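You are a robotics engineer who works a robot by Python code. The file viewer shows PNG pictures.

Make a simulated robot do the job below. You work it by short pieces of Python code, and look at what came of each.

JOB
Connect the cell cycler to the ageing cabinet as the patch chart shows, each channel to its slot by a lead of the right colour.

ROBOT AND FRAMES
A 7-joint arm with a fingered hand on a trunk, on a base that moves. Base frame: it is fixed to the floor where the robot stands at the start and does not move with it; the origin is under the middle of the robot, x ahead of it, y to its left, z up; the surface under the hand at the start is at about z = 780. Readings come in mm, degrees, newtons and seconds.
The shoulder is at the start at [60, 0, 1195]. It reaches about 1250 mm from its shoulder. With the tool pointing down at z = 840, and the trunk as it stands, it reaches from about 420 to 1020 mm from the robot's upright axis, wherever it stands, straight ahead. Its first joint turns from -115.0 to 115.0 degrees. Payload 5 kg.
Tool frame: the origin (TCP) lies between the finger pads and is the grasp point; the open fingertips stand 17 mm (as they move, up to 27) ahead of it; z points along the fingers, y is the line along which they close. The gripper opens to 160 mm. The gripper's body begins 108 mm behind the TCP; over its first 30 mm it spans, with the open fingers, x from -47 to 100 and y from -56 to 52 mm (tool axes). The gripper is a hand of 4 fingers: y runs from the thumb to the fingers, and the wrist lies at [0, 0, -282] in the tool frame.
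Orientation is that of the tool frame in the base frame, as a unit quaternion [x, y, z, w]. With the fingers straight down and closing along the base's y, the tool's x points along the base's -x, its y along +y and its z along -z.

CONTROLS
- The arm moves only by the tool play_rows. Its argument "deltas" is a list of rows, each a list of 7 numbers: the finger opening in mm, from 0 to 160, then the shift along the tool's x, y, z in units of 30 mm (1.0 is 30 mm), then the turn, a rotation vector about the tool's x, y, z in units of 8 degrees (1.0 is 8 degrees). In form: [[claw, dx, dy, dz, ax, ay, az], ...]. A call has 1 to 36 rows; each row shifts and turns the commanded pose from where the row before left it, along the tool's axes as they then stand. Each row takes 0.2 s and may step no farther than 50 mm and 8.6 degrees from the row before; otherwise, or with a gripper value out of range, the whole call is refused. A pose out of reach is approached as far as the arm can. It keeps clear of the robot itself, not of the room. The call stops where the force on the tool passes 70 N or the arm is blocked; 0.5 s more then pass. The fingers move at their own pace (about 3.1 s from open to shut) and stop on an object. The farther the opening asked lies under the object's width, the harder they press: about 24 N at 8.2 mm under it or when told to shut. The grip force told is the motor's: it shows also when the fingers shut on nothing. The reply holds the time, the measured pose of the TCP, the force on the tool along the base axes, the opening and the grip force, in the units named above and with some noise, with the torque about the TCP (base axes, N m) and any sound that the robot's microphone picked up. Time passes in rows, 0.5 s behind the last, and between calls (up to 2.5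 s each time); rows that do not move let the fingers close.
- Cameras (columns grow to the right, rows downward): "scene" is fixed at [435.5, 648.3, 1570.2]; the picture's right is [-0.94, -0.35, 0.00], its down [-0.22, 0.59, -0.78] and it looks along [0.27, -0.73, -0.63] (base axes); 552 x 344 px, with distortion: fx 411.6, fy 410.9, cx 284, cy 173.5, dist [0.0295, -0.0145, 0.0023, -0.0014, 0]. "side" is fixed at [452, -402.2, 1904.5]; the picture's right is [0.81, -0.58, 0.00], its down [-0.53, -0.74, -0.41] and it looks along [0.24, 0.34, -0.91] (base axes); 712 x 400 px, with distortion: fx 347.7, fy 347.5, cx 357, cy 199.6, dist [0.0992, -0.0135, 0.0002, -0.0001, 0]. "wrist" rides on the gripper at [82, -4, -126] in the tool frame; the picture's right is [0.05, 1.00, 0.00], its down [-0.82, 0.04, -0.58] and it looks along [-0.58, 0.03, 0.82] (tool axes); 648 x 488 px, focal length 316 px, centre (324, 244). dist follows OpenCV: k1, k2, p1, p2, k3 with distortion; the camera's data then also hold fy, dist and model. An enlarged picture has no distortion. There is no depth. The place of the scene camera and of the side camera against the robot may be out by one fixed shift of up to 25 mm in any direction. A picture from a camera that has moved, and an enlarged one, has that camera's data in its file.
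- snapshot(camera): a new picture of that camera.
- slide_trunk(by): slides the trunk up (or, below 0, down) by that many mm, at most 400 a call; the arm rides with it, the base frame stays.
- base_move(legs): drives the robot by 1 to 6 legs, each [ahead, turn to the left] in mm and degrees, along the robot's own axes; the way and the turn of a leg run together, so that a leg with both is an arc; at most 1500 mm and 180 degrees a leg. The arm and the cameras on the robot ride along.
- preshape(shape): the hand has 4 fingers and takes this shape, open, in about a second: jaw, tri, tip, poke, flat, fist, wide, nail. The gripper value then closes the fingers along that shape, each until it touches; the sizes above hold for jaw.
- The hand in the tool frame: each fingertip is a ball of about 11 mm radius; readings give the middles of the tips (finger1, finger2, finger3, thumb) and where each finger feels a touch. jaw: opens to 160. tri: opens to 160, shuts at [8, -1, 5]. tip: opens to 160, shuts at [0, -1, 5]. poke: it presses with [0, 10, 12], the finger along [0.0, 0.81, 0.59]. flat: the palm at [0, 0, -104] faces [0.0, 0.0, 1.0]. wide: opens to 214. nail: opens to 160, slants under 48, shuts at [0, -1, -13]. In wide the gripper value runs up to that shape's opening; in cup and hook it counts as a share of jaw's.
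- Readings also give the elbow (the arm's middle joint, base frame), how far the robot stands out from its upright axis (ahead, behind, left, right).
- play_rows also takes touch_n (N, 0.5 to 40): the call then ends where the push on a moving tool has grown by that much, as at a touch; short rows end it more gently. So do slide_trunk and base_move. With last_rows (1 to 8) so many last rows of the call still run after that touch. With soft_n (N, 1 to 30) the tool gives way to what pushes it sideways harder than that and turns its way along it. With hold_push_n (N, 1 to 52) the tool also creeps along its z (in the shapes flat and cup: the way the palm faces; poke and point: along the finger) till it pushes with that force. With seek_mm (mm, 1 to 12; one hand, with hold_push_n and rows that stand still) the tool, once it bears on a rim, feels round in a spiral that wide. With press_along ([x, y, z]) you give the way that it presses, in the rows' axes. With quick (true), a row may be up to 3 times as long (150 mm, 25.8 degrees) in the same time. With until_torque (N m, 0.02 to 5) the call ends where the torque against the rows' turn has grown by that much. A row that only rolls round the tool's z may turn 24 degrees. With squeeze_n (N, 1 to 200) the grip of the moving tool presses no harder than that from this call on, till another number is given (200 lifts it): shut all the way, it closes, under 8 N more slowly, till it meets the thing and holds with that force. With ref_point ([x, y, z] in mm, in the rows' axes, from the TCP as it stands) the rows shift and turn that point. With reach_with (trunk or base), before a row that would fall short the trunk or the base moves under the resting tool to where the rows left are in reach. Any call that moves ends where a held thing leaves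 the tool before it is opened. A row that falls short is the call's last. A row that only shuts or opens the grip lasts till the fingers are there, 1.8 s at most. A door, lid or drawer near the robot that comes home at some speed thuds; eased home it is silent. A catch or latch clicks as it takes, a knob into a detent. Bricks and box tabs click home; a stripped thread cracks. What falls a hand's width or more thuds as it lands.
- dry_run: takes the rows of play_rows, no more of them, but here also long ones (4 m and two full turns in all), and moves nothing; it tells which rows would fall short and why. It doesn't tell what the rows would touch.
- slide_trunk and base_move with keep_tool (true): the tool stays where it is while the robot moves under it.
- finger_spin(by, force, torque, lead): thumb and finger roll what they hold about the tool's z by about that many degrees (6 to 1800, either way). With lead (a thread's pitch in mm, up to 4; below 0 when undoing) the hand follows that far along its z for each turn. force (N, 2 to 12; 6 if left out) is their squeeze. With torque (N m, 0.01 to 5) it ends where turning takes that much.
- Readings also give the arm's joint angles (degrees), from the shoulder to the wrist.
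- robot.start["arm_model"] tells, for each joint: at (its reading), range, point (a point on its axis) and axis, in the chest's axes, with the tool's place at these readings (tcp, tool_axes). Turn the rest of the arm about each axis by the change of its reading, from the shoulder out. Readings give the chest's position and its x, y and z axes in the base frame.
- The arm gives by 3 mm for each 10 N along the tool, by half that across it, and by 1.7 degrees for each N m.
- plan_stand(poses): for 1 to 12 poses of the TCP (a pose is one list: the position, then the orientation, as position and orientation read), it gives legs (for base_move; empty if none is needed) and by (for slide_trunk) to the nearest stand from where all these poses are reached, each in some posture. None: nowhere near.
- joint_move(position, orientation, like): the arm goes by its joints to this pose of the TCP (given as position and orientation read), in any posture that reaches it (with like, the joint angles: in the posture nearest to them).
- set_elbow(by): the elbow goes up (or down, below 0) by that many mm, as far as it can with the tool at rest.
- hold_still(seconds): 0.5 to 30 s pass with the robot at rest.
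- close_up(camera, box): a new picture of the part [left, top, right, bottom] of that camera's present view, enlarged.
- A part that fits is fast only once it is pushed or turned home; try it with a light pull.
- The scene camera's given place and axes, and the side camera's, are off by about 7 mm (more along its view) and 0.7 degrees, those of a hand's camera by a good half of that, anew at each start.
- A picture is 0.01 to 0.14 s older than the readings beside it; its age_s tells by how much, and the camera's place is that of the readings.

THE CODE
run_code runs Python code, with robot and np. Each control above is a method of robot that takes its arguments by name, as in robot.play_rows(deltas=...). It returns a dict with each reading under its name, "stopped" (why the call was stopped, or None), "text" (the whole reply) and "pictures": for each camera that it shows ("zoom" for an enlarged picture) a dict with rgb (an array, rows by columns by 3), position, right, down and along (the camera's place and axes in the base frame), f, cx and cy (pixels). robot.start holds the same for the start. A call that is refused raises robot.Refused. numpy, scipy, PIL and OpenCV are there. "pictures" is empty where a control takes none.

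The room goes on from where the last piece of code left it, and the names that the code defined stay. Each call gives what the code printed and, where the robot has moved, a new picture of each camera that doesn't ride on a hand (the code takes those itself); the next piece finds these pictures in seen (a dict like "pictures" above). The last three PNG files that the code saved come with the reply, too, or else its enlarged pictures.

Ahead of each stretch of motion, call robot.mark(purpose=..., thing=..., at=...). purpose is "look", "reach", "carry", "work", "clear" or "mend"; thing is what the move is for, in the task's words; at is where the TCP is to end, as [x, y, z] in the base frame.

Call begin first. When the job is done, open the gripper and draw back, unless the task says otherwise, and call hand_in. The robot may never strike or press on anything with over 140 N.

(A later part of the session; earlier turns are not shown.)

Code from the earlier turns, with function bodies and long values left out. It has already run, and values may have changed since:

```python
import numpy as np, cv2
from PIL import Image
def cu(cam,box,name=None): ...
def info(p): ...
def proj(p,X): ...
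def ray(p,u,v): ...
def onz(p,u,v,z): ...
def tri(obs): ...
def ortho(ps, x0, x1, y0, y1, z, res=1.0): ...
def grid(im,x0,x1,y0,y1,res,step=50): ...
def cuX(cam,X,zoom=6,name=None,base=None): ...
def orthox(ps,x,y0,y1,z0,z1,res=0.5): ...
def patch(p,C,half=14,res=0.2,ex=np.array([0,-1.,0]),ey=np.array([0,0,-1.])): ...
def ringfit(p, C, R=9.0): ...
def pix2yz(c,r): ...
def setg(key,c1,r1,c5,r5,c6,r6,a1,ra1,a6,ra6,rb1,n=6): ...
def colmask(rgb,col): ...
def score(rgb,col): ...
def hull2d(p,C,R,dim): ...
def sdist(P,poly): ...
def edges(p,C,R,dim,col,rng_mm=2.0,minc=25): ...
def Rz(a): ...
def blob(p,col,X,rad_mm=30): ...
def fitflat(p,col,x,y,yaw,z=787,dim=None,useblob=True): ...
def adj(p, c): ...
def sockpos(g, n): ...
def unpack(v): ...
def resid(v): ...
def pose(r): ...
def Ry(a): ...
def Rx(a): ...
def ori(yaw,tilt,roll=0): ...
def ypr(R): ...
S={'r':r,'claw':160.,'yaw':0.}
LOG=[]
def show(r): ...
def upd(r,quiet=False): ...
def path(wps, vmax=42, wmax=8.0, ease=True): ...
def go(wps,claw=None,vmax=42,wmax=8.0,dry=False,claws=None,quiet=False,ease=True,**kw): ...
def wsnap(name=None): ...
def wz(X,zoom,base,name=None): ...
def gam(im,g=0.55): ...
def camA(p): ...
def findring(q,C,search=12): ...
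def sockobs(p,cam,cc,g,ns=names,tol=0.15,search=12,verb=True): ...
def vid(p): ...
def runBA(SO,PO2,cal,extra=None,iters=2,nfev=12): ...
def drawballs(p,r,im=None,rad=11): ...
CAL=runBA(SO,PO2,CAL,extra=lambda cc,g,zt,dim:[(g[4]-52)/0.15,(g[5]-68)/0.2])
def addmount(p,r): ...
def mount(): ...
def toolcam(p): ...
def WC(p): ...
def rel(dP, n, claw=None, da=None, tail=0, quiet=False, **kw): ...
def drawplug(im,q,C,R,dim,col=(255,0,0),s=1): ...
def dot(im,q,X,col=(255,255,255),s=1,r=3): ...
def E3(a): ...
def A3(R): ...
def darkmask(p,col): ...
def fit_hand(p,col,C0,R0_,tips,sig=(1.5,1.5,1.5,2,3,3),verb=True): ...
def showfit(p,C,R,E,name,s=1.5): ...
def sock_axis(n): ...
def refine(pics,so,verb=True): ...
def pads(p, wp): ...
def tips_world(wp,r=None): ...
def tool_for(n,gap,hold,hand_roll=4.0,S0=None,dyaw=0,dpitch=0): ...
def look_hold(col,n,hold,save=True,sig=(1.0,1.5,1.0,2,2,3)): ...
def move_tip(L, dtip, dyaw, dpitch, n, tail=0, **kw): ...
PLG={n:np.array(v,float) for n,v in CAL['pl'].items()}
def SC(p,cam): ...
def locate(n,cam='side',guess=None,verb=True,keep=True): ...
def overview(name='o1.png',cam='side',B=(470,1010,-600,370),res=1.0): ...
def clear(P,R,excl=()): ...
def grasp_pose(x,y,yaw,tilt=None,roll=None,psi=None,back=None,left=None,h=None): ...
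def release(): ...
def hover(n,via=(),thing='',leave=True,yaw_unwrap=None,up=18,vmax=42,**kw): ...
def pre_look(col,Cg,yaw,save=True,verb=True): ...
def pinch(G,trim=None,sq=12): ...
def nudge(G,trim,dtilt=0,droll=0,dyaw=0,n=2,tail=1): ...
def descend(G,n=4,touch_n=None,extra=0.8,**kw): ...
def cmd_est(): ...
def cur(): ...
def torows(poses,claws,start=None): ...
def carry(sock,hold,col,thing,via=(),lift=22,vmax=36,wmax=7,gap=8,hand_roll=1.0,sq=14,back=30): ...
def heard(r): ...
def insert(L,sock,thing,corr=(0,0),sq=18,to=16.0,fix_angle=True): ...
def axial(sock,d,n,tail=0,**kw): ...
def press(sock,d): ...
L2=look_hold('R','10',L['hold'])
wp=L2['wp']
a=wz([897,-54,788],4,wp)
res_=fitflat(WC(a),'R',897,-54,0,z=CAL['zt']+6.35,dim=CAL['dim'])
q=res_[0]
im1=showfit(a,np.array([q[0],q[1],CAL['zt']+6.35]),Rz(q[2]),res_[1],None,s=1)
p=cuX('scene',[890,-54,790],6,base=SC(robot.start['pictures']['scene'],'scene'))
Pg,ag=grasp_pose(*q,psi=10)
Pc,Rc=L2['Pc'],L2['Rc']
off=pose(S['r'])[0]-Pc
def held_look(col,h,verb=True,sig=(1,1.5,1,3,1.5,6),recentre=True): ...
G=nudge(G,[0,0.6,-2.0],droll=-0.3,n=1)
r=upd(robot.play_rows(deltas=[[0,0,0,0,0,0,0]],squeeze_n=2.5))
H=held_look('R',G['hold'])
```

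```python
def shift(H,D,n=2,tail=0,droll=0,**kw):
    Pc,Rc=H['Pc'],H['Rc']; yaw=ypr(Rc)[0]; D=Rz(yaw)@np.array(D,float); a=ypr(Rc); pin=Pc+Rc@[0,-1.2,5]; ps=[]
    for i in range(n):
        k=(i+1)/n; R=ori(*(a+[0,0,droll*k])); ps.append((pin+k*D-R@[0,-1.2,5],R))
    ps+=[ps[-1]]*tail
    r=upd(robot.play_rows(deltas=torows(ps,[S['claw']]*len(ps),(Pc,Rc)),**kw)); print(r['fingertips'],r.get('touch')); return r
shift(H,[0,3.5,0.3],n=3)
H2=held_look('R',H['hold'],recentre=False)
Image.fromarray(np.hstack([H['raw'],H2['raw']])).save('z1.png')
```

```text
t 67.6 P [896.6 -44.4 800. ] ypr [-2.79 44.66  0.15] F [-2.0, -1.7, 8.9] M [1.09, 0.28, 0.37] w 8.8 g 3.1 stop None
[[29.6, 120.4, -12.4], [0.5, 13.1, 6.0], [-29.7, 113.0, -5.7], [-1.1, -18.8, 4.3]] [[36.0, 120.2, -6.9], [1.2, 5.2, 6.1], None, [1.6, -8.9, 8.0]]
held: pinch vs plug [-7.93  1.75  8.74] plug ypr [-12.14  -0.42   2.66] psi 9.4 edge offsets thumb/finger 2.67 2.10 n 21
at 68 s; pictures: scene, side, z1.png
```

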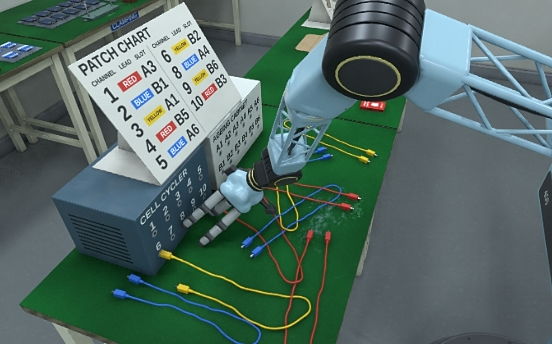

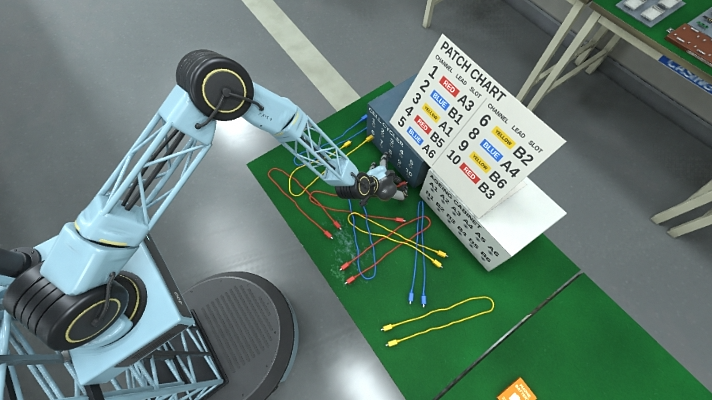

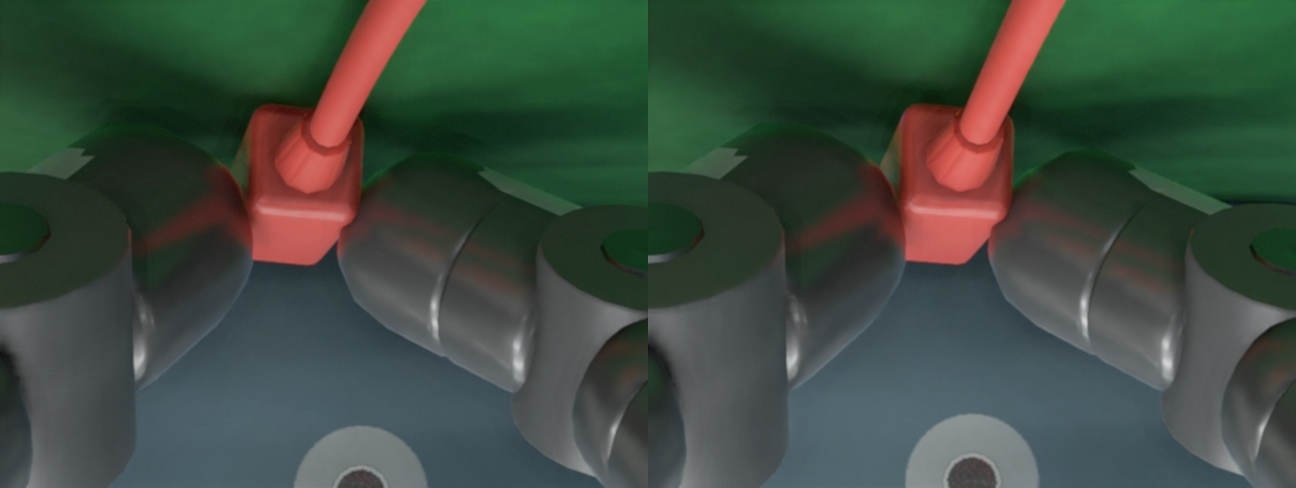

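```python
shift(H2,[-4,0,4],n=3,tail=3,squeeze_n=200)
H3=held_look('R',H2['hold'],recentre=False)
Image.fromarray(np.hstack([H2['raw'],H3['raw']])).save('z1.png')
```

```text
t 68.9 P [893.2 -40.3 803.4] ypr [-3.07 44.93 -0.22] F [-1.2, 4.4, 7.5] M [0.87, -0.02, 0.09] w 7.3 g 24.1 stop None
[[30.0, 117.7, -9.1], [0.3, 12.3, 6.1], [-29.6, 103.2, 0.0], [0.3, -16.8, 4.3]] [[35.8, 117.5, -2.6], [1.7, 4.3, 6.0], [-36.4, 111.3, 5.9], [0.7, -7.9, 6.9]]
held: pinch vs plug [-7.98  1.36  9.1 ] plug ypr [-10.9   -1.23   2.78] psi 8.0 edge offsets thumb/finger 3.09 2.41 n 23
at 69 s; pictures: scene, side, z1.png
```

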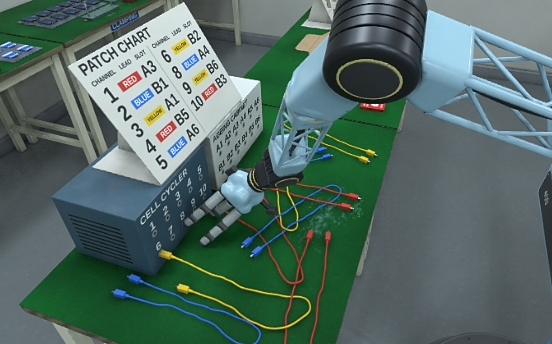

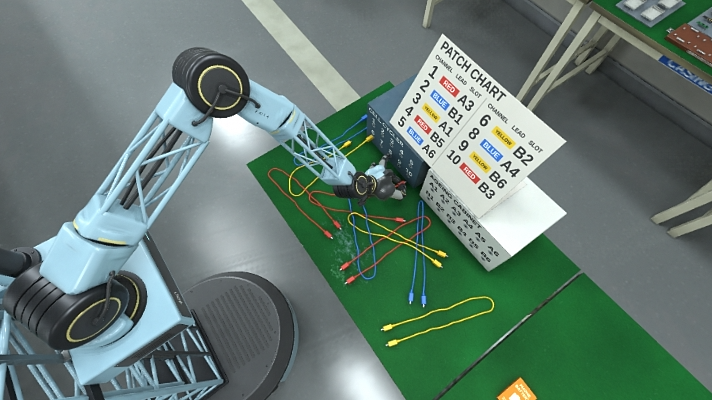

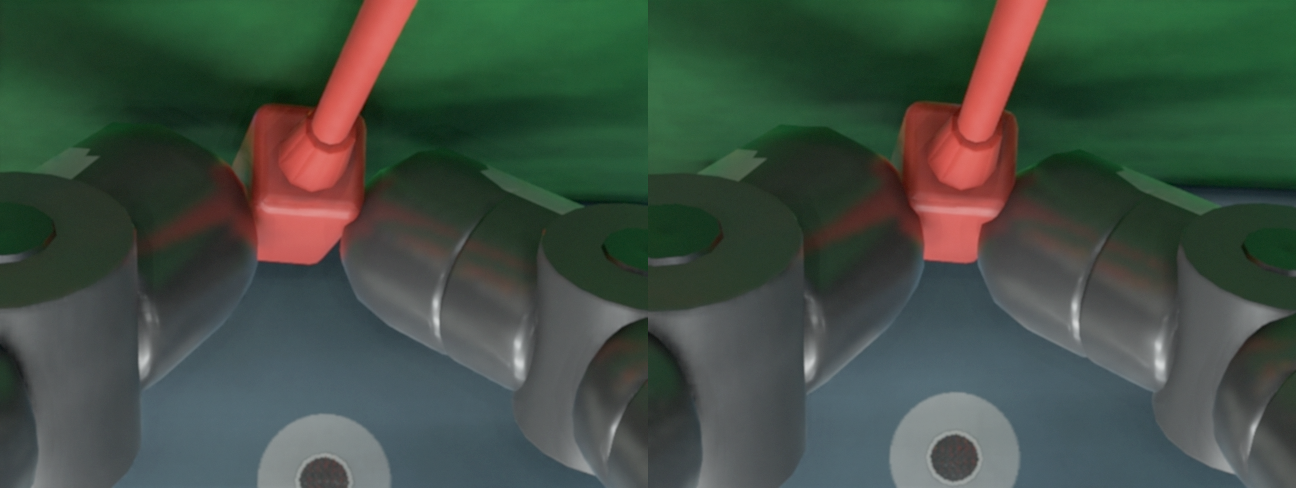

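```python
HOLD=H3['hold']
Pt,Rt=tool_for('10',6,HOLD,hand_roll=1.0); at=ypr(Rt); P,R,a=cur()
robot.mark(purpose='carry',thing='red lead, plug for channel 10',at=[float(x) for x in Pt])
r=go([[*(P+[-8,0,16]),a[0]+4,a[1],a[2]],[*(Pt+[-5,0,2]),*at],[*(Pt+[0,0,2]),*at]],vmax=12,wmax=4); print(r['fingertips'],r.get('touch'))
L=look_hold('R','10',HOLD)
```

```text
t 70.6 P [889.3 -45.3 836.3] ypr [ 8.22 43.72  0.78] F [-0.2, 0.1, -0.4] M [0.02, -0.02, 0.05] w 8.0 g 10.8 stop None
[[30.3, 93.4, 5.5], [-0.1, 12.6, 5.6], [-29.9, 91.6, 6.3], [0.3, -16.8, 4.3]] [None, [2.1, 4.5, 7.1], None, [0.3, -8.2, 6.4]]
refine [ 0.25  1.7  -0.02 -0.06 -0.03 -0.13] n 4 rms 0.024577883645974036
['4', '5', '8', 'B1']
fit [ 0.21  0.18 -0.2   0.41 -0.13  0.28] n 24 med 0.08132886299757489
tool(cam) [888.96 -45.37 836.46] [ 8.44 43.89  0.79] plug [900.75 -46.55 823.48] [ 0.87 -0.05  3.77] in tool [ 0.7  -3.07 17.29] 
tip-socket [-5.14 -3.45  0.76]
at 71 s; pictures: scene, side, z1.png, z2.png
```

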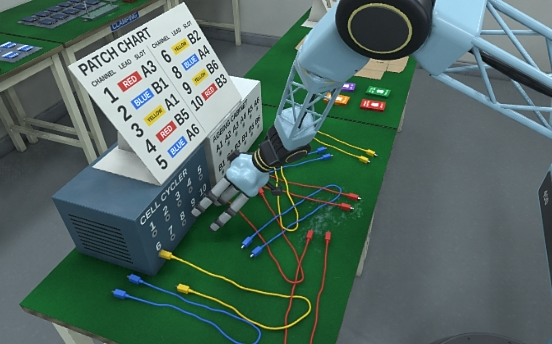

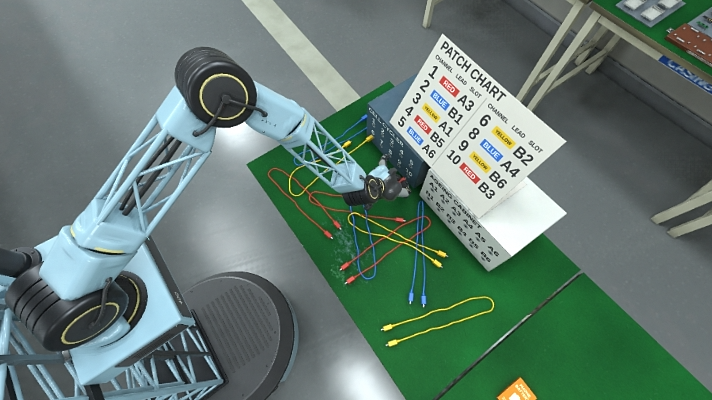

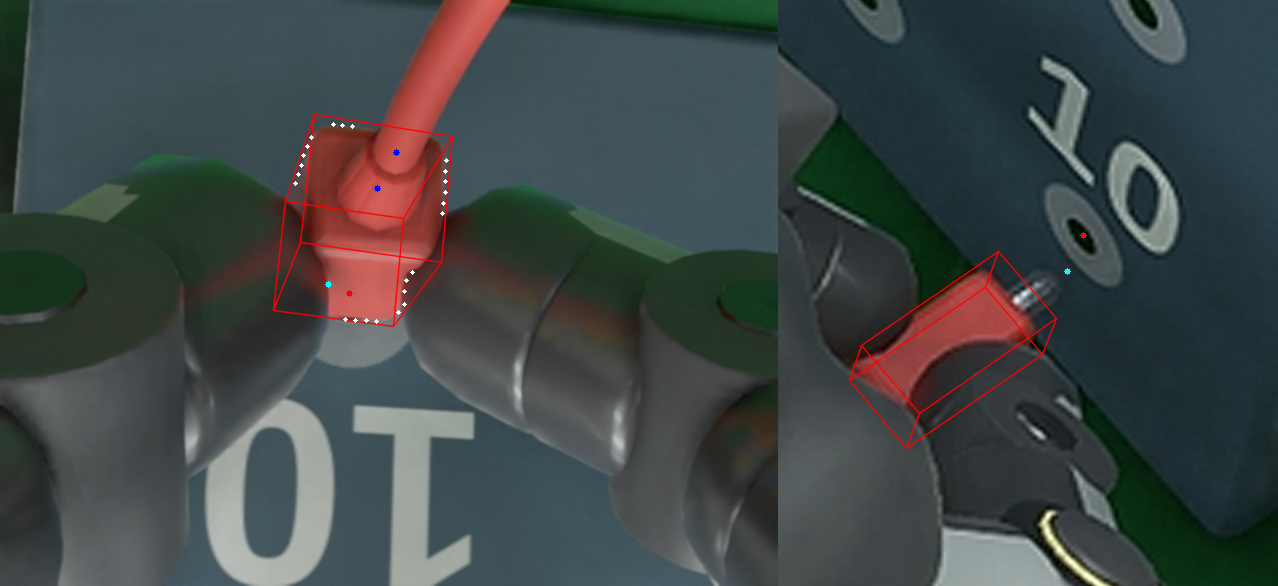

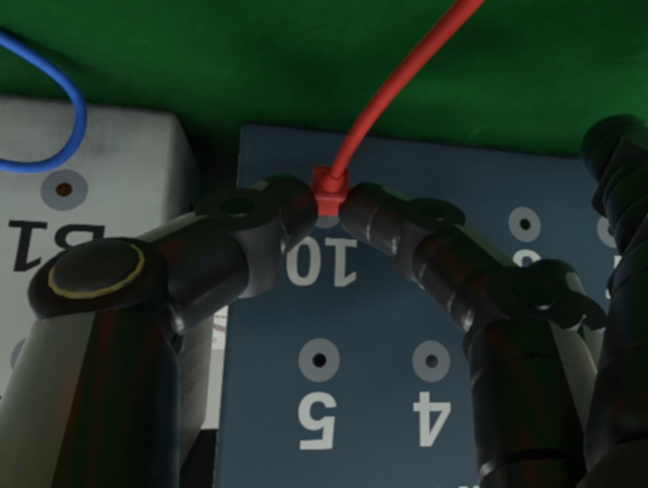

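```python
def align(L,sock,x=-1.0,tgt=(0.25,-0.3),n=3):
    S0=sockpos(CAL['g'],sock); Ax=Rz(sock_axis(sock)); Pc,Rc,tip=L['Pc'],L['Rc'],L['tip']; a=A3(L['Rp'])
    dy=np.clip(sock_axis(sock)-a[0],-5,5); dp=np.clip(-a[1],-5,5)
    if abs(dy)<1.5: dy=0
    if abs(dp)<1.0: dp=0
    return move_tip(L,S0+Ax@np.array([x,*tgt])-tip,dy,dp,n)
robot.mark(purpose='work',thing='red plug into channel 10',at=[905,-42,835])
align(L,'10')
L=look_hold('R','10',HOLD)
```

```text
t 71.5 P [893.4 -40.8 833.8] ypr [ 8.22 43.72  0.78] F [0.0, 0.1, -0.4] M [0.02, 0.01, -0.02] w 8.0 g 10.7 stop None
refine [-0.38  0.85  0.41 -0.05 -0.04 -0.04] n 4 rms 0.025620674625450028
['4', '5', '8', 'B1']
fit [ 0.23  0.27 -0.27  0.59  0.03  0.32] n 24 med 0.04752368494303853
tool(cam) [893.33 -40.89 834.62] [ 8.38 43.84  0.82] plug [905.11 -41.99 821.56] [1.   0.14 3.84] in tool [ 0.73 -2.98 17.36] 
tip-socket [-0.77  1.17 -1.24]
at 72 s; pictures: scene, side, z1.png, z2.png
```

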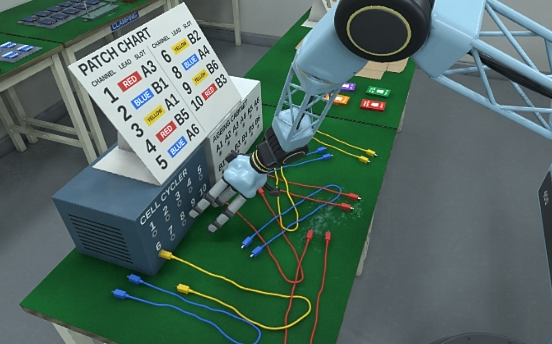

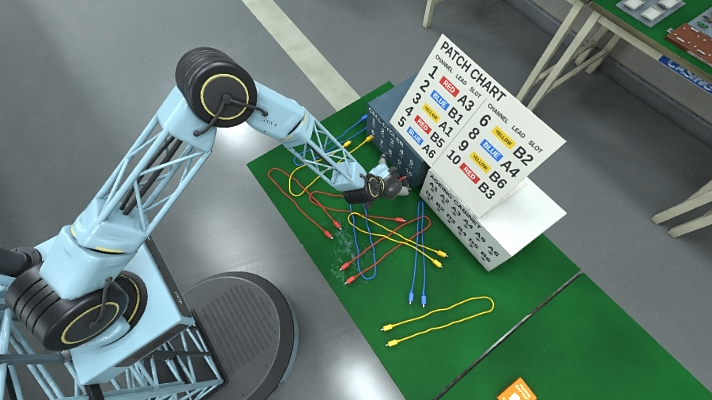

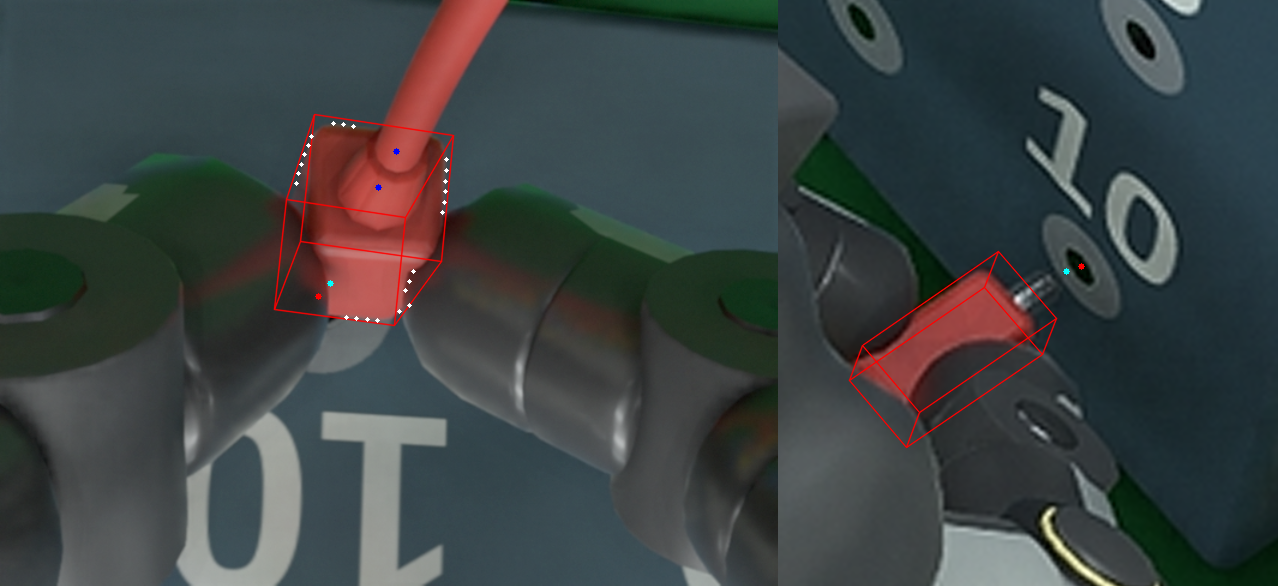

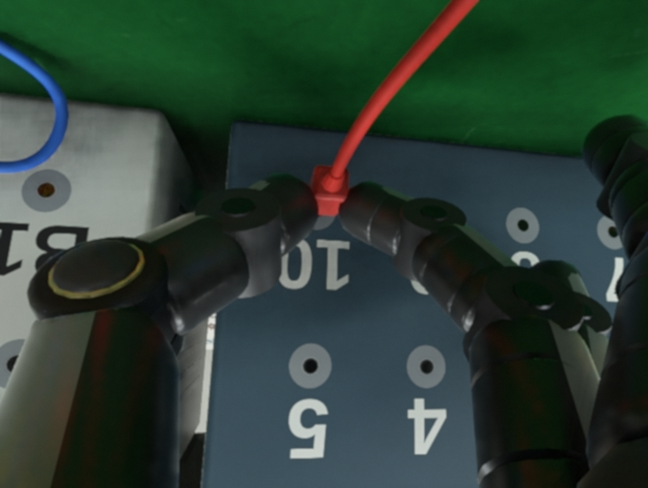

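```python
def enter(L,sock,tgt=(0.25,-0.3),to=6.0,touch=2.5,gain=0.85):
    S0=sockpos(CAL['g'],sock); Ax=Rz(sock_axis(sock)); Pc,Rc,tip=L['Pc'],L['Rc'],L['tip']
    e=Ax.T@(tip-S0); de=(np.array(tgt)-e[1:])*gain
    x0=max(e[0],min(e[0]+1.5,0.0)); xs=[(e[0]+x0)/2,x0]+list(np.linspace(x0,to,int(np.ceil((to-x0)/1.2))+1)[1:]); ks=[0.7]+[1]*(len(xs)-1)
    ps=[(Pc+Ax@np.array([x-e[0],*(de*k)]),Rc) for x,k in zip(xs,ks)]
    r=upd(robot.play_rows(deltas=torows(ps,[0]*len(ps),(Pc,Rc)),touch_n=touch)); print(heard(r),r.get('touch')); return r
r=enter(L,'10')
L2=look_hold('R','10',HOLD)
```

```text
t 73.7 P [897.2 -41.4 835.1] ypr [ 8.37 43.73  0.84] F [0.3, 0.6, -0.1] M [0.0, 0.01, 0.01] w 0.0 g 3.9 stop stopped in row 7: the held thing left the tool; the commanded pose is now the measured one
[] None
refine [ 0.23  0.34  0.19 -0.04 -0.03  0.06] n 5 rms 0.028050258209884035
['4', '5', '7', '8', 'B1']
fit [0. 0. 0. 0. 0. 0.] n 0 med nan
tool(cam) [898.73 -41.54 836.2 ] [ 8.42 43.9   0.85] plug [910.3  -42.91 823.4 ] [0.45 0.1  3.56] in tool [ 0.74 -3.23 16.99] 
tip-socket [4.42 0.02 0.62]
at 74 s; pictures: scene, side, z1.png, z2.png
```

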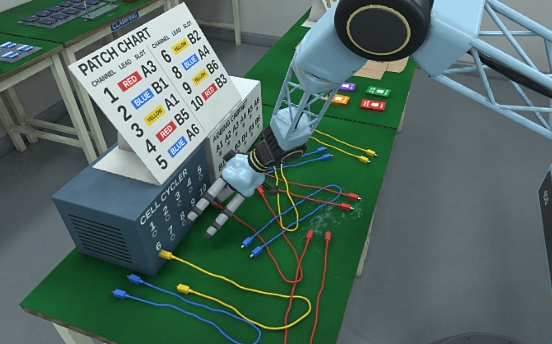

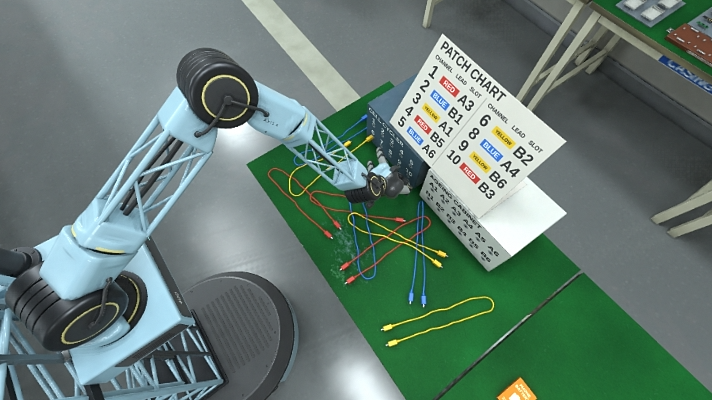

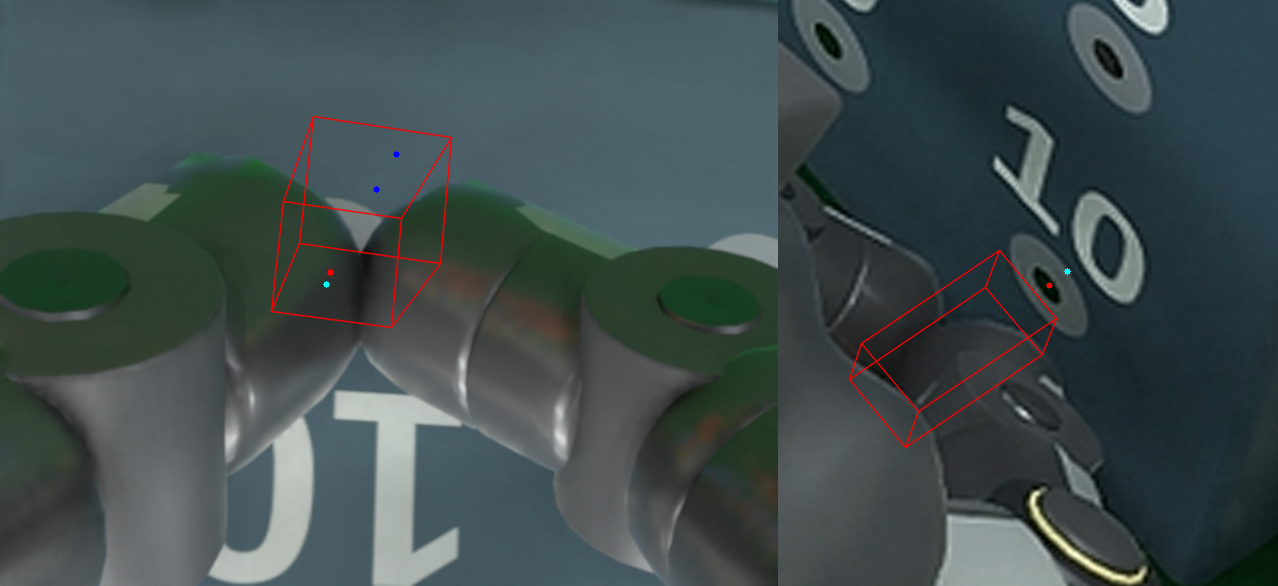

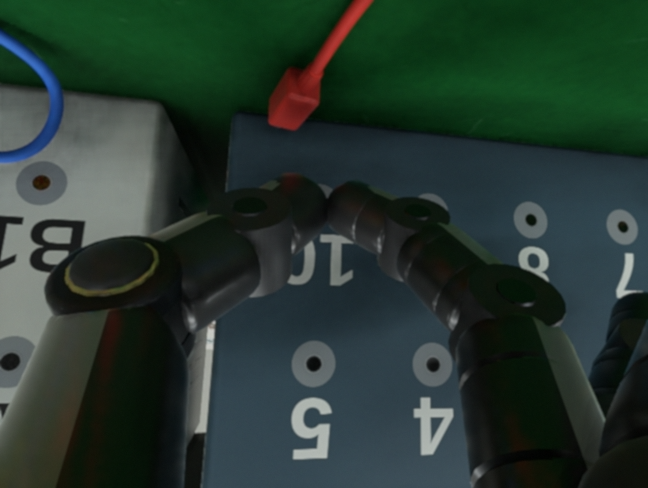

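```python
wp=L2['wp']; a=wz([903,-56,788],4,wp)
res_=fitflat(WC(a),'R',904,-56,-12,z=CAL['zt']+6.35,dim=CAL['dim']); q=res_[0]; print(q,res_[2]); PLG['R2a']=q.copy()
TILT,ROLL,PSI,BACK,LEFT,HB=45.,-0.7,4.,7.5,2.5,15.0
psi=max(4,-4-q[2])
Pg,ag=grasp_pose(*q,psi=psi); print(Pg,ag,clear(Pg,ori(*ag),['R2a']))
Pc,Rc=L2['Pc'],L2['Rc']; off=pose(S['r'])[0]-Pc
robot.mark(purpose='mend',thing='red lead, plug for channel 10',at=[float(x) for x in Pg])
r=go([[*(Pg+off+[-1,0,15]),*ag]],claw=21,vmax=8,wmax=3)
G=pre_look('R',[q[0],q[1],CAL['zt']+6.35],q[2]); G['n']='R2a'; G['kw']={'psi':max(4,-4.5-A3(G['Rp'])[0])}
G=descend(G,n=4,extra=2.0)
```

```text
[906.1  -58.12 -13.93] 0.09730125808890264
[895.98 -52.4  799.66] [-4.  45.  -0.7] [(np.float64(0.7), 'cycler', 7), (np.float64(37.2), 'cabinet', 0), (np.float64(45.3), 'R2b', 2)]
t 75.3 P [896.2 -54.2 815.1] ypr [-3.9  44.84 -0.75] F [-0.4, -0.9, -1.0] M [-0.01, 0.0, 0.03] w 20.3 g 0.0 stop None
pinch vs plug centre (along, left, up) [-8.15  0.1  24.58] ball height 30.9 psi 10.7 tilt, roll [45.   -0.68] n 43 C [907.57 -58.48 785.45]
t 76.7 P [896.5 -51.1 799.5] ypr [-4.98 44.86 -0.05] F [1.2, -1.1, 4.1] M [0.43, 0.06, -0.11] w 20.3 g 0.1 stop None
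shift [  1.34   2.28 -17.9 ] touch [[36.0, 125.3, -10.6], None, None, None]
pinch vs plug centre (along, left, up) [-9.76  2.74  8.88] ball height 15.2 psi 9.8 tilt, roll [44.9  -0.01] n 36 C [907.59 -57.94 786.25]
at 77 s; pictures: scene, side, z1.png
```

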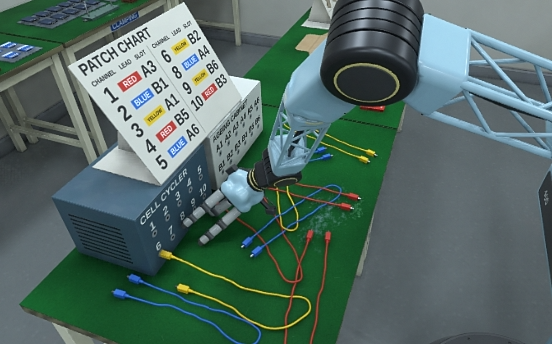

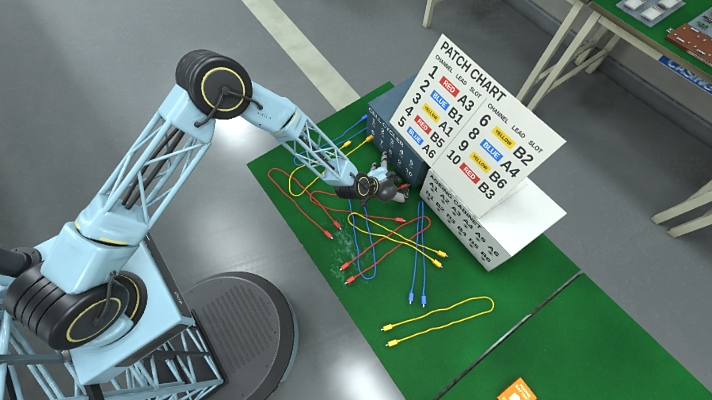

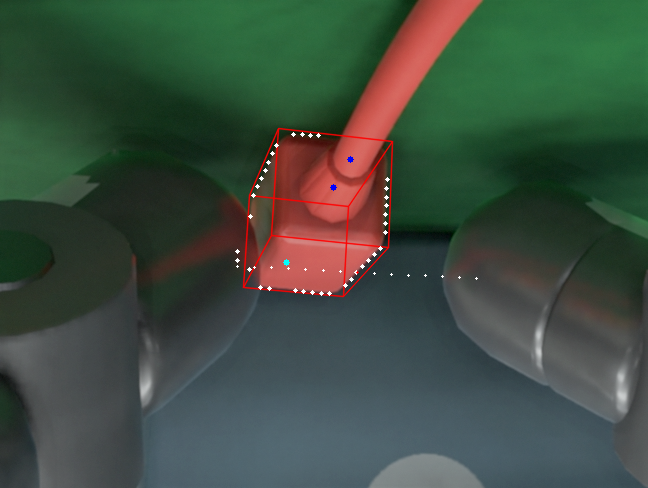

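```python
def pinch(G,trim=None,sq=200):
    rows=[]; D=np.zeros(3)
    if trim is not None:
        D=G['Rp']@np.array(trim,float); rows=torows([(G['Pc']+D,G['Rc'])],[S['claw']],(G['Pc'],G['Rc']))
    r=upd(robot.play_rows(deltas=rows+[[0,0,0,0,0,0,0]],squeeze_n=sq)); S['claw']=0; print(r['fingertips'],r.get('touch'))
    h=G['hold']; H=held_look(G['col'],(h[0]-G['Rc'].T@D,h[1]))
    Image.fromarray(np.hstack([G['im'],H['im']])).save('z1.png'); return H
H=pinch(G,trim=[1.8,0,-0.4])
locate('R2b')
```

```text
t 78.2 P [898.5 -48.9 798.8] ypr [-4.34 44.8   0.3 ] F [-1.9, 2.3, 5.9] M [0.72, 0.05, 0.31] w 8.8 g 23.8 stop None
[[30.2, 122.9, -14.1], [0.3, 11.5, 5.6], [-30.1, 116.3, -8.8], [0.7, -17.5, 3.9]] [[35.5, 122.4, -7.5], [0.8, 4.5, 5.6], [-35.5, 118.1, -3.4], [1.3, -8.2, 5.8]]
held: pinch vs plug [-8.05  1.47  8.04] plug ypr [-11.53  -0.25   2.64] psi 7.3 edge offsets thumb/finger 1.95 1.44 n 21
R2b side [ 810.49 -149.65  -45.57] moved [ 0.03 -0.02  0.56] n 56 res 0.1
at 78 s; pictures: scene, side, z1.png
```

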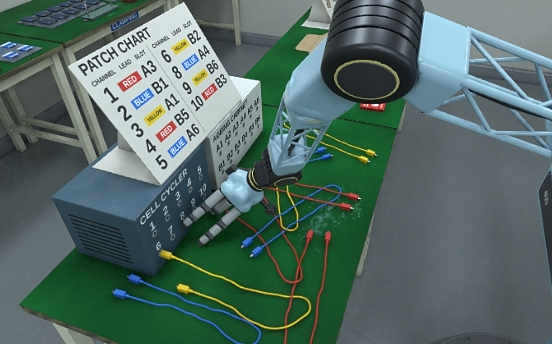

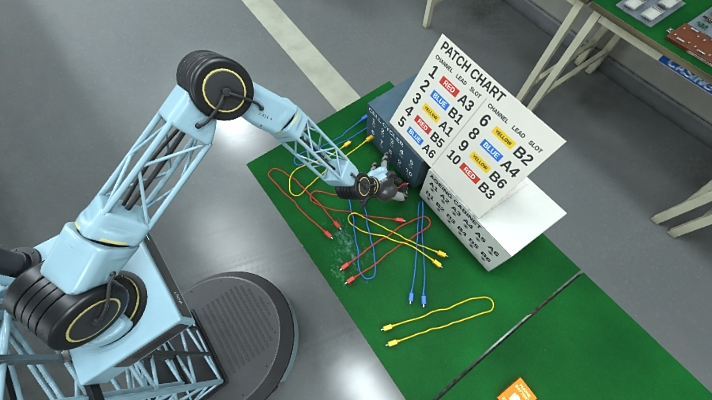

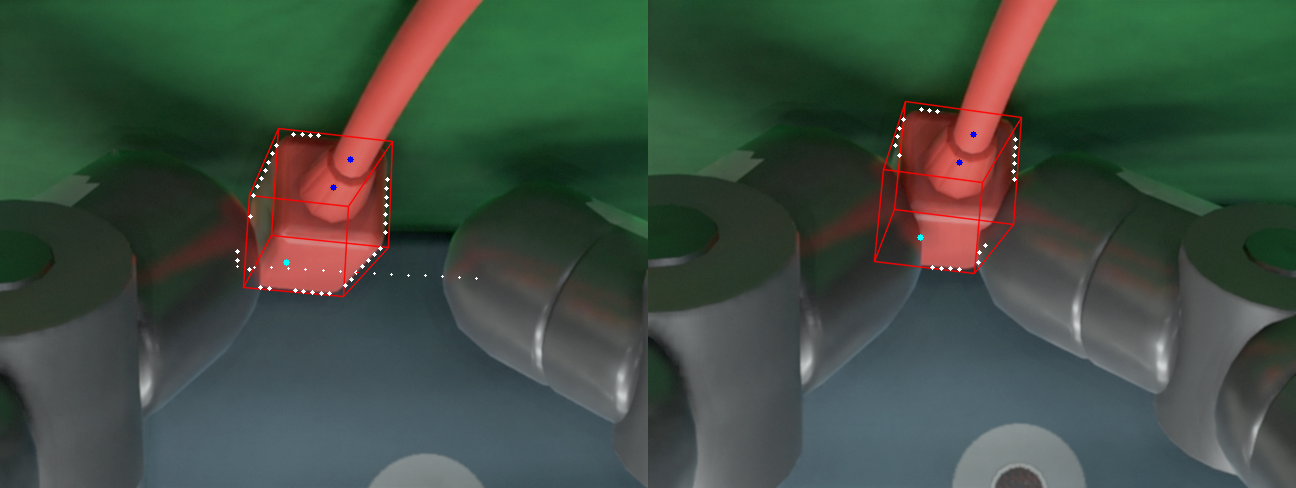

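```python
def to_pedestal(H,ped,yaw=None,via=(),thing='',lift=20,vmax=25,wmax=6,roll=1.5,gap=3.5,sq=200):
    P,R,a=cur(); v=PLG[ped]; yaw=a[0] if yaw is None else yaw; Rt=ori(yaw,45,roll)
    c=H['hold'][0]+H['hold'][1][:,0]*(-5.5); Pt=np.array([v[0],v[1],0.])-Rt@c
    Pt[2]=799.0+12.7+gap
    wps=[[*(P+[0,0,lift]),*a]]+[list(x) for x in via]+[[*(Pt+[0,0,8]),yaw,45,roll],[*Pt,yaw,45,roll]]
    if not via and np.linalg.norm((Pt-P)[:2])<70: wps=[[*(P+[0,0,lift]),*a],[*(Pt+[0,0,5]),yaw,45,roll],[*Pt,yaw,45,roll]]
    txt,nr=go(wps,dry=True,vmax=vmax,wmax=wmax)
    if not txt.startswith('every row'): print(txt); return None
    robot.mark(purpose='carry',thing=thing,at=[float(x) for x in Pt])
    r=go(wps,vmax=vmax,wmax=wmax,squeeze_n=sq); print(nr,Pt,r['fingertips'],r.get('touch'))
    if r['stopped']: return None
    H2=held_look(H['col'],H['hold'],recentre=False)
    wp=wsnap(); b=wz(H2['C']+[0,0,-8],3,wp); qb=WC(b); im=gam(b['rgb'],.7).copy(); drawplug(im,qb,np.array([v[0],v[1],786.0]),Rz(v[2]),CAL['dim'],col=(255,255,255))
    print('pinch point minus pedestal',H2['C']+H2['Rp'][:,0]*(-5.5)-[v[0],v[1],786.0])
    Image.fromarray(np.hstack([H2['im'],im])).save('z1.png'); return H2
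H=to_pedestal(H,'R2b',yaw=-32,via=[[868,-80,826,-10,45,1]],thing='red plug, to seat it deeper in the pinch')
```

```text
t 80.5 P [ 804.9 -145.8  813.7] ypr [-32.01  44.94   1.6 ] F [-1.0, 0.4, 0.0] M [-0.06, -0.08, -0.02] w 8.3 g 10.6 stop None
9 [ 806.69 -144.47  815.2 ] [[29.3, 93.5, 6.4], [-0.1, 12.8, 5.5], [-30.1, 93.1, 5.5], [0.7, -17.5, 3.9]] [None, [1.7, 4.9, 7.0], None, [1.2, -8.0, 6.6]]
held: pinch vs plug [-7.87  1.11  7.6 ] plug ypr [-40.91  -0.99   3.73] psi 9.0 edge offsets thumb/finger 1.49 1.00 n 15
pinch point minus pedestal [-1.87 -0.68 16.61]
at 81 s; pictures: scene, side, z1.png
```

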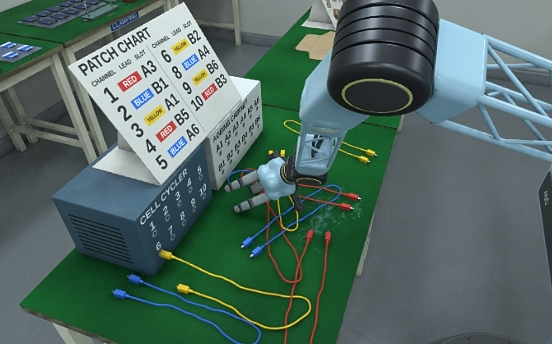

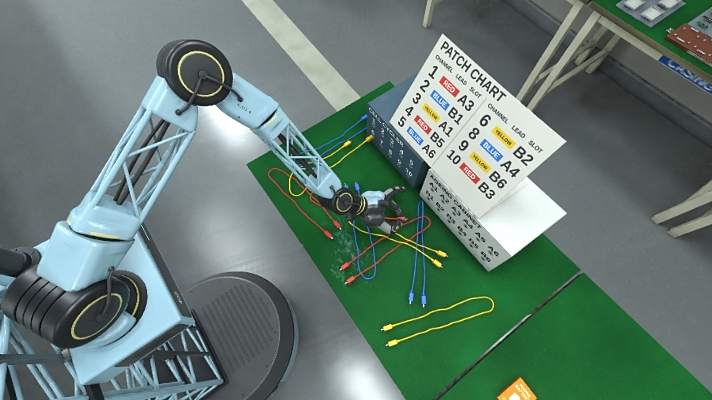

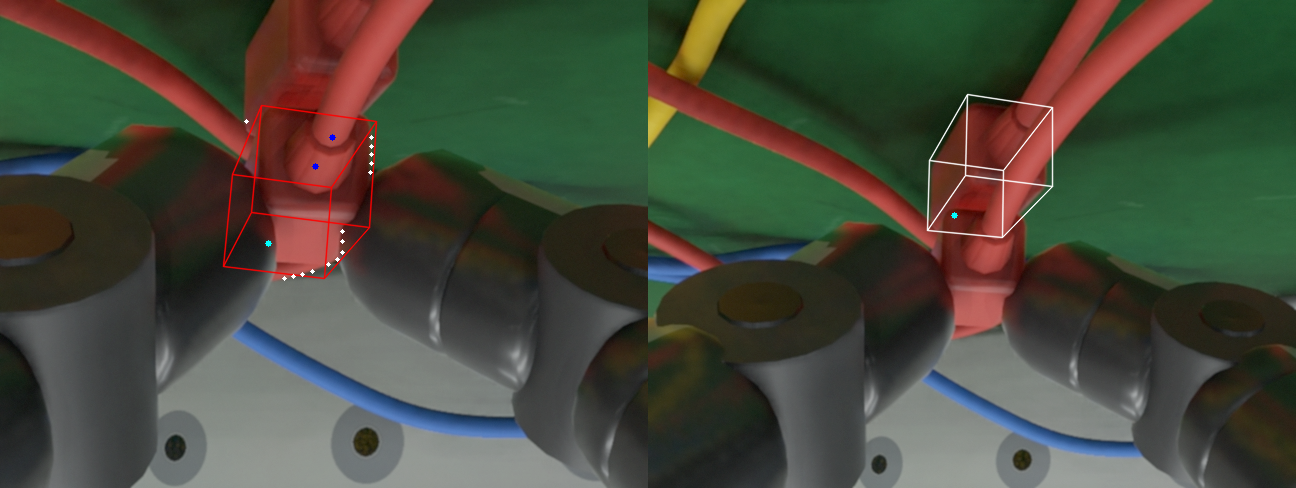

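```python
robot.mark(purpose='work',thing='red plug, seat it deeper in the pinch',at=[806,-145,806])
Pc,Rc=H['Pc'],H['Rc']
ps=[(Pc+[1.5*min(1,k/3),0.5*min(1,k/3),-k],Rc) for k in (2.0,3.8,5.5,7.2,8.8,10)]
r=upd(robot.play_rows(deltas=torows(ps,[0]*len(ps),(Pc,Rc)),squeeze_n=3,touch_n=14)); print(r['fingertips'],r.get('touch'))
wp=wsnap(); Pc,Rc=toolcam(wp); a1=wz(Pc+Rc@[0,0,8],4,wp)
Image.fromarray(np.hstack([H['raw'],gam(a1['rgb'],.7)])).save('z1.png')
```

```text
t 82.3 P [ 806.  -147.   805.2] ypr [-32.16  45.14   1.97] F [0.4, -2.6, 3.8] M [0.22, -0.12, 0.02] w 7.2 g 3.8 stop None
[[29.8, 106.8, -0.8], [-0.2, 10.8, 6.5], [-29.3, 107.9, -2.0], [0.3, -16.2, 2.5]] [[37.3, 105.4, 4.7], [1.3, 5.1, 5.0], None, [-0.9, -8.1, 4.4]]
at 82 s; pictures: scene, side, z1.png
```

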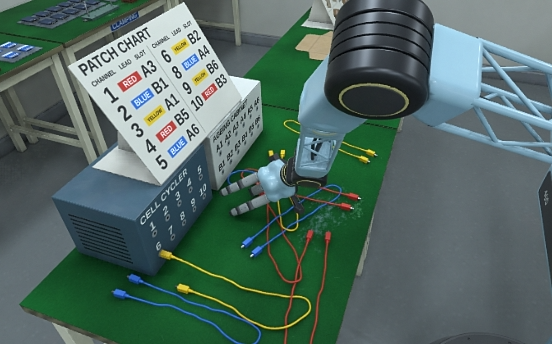

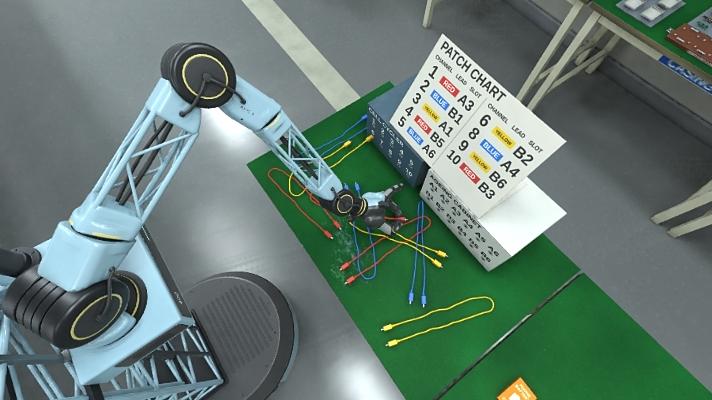

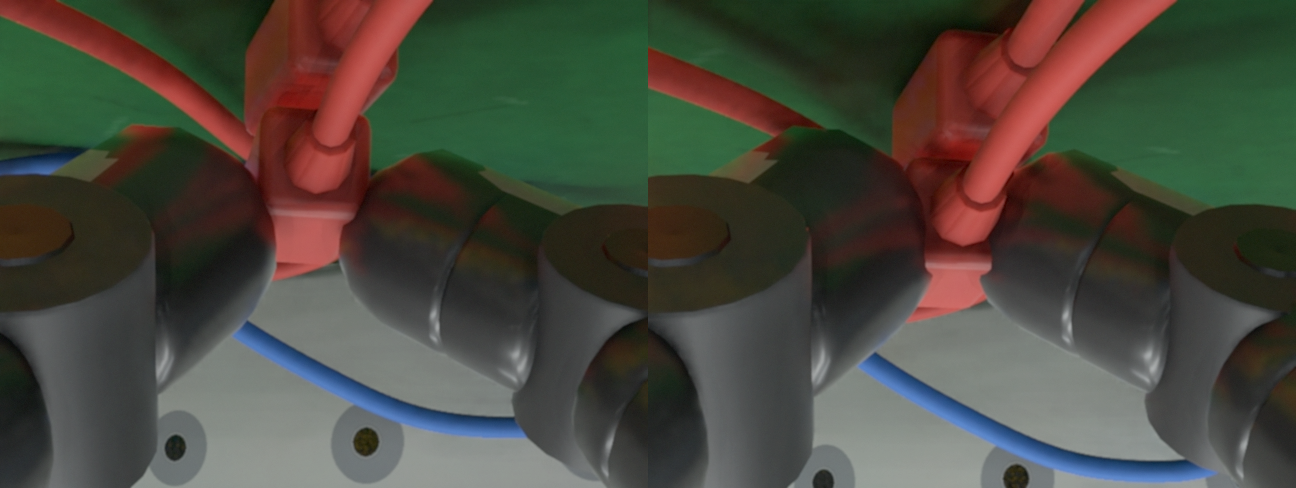

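```python
a2=wz(Pc+Rc@[0,0,6],6,wp); 
b=cuX('side',Pc+[5,-5,-5],6,base=SC(robot.start['pictures']['side'],'side')); qs=SC(b,'side'); im=cv2.resize(b['rgb'],None,fx=4,fy=4,interpolation=cv2.INTER_CUBIC)
for t in ([0,11.5,6],[0,-17,3.5]): dot(im,qs,Pc+Rc@np.array(t),(0,255,255),s=4)
u,v_=(proj(qs,Pc+[5,-5,-5])*4).astype(int)
Image.fromarray(np.hstack([gam(a2['rgb'],.55),im[v_-244:v_+244,u-300:u+300]])).save('z1.png')
```

```text
at 82 s; pictures: z1.png
```

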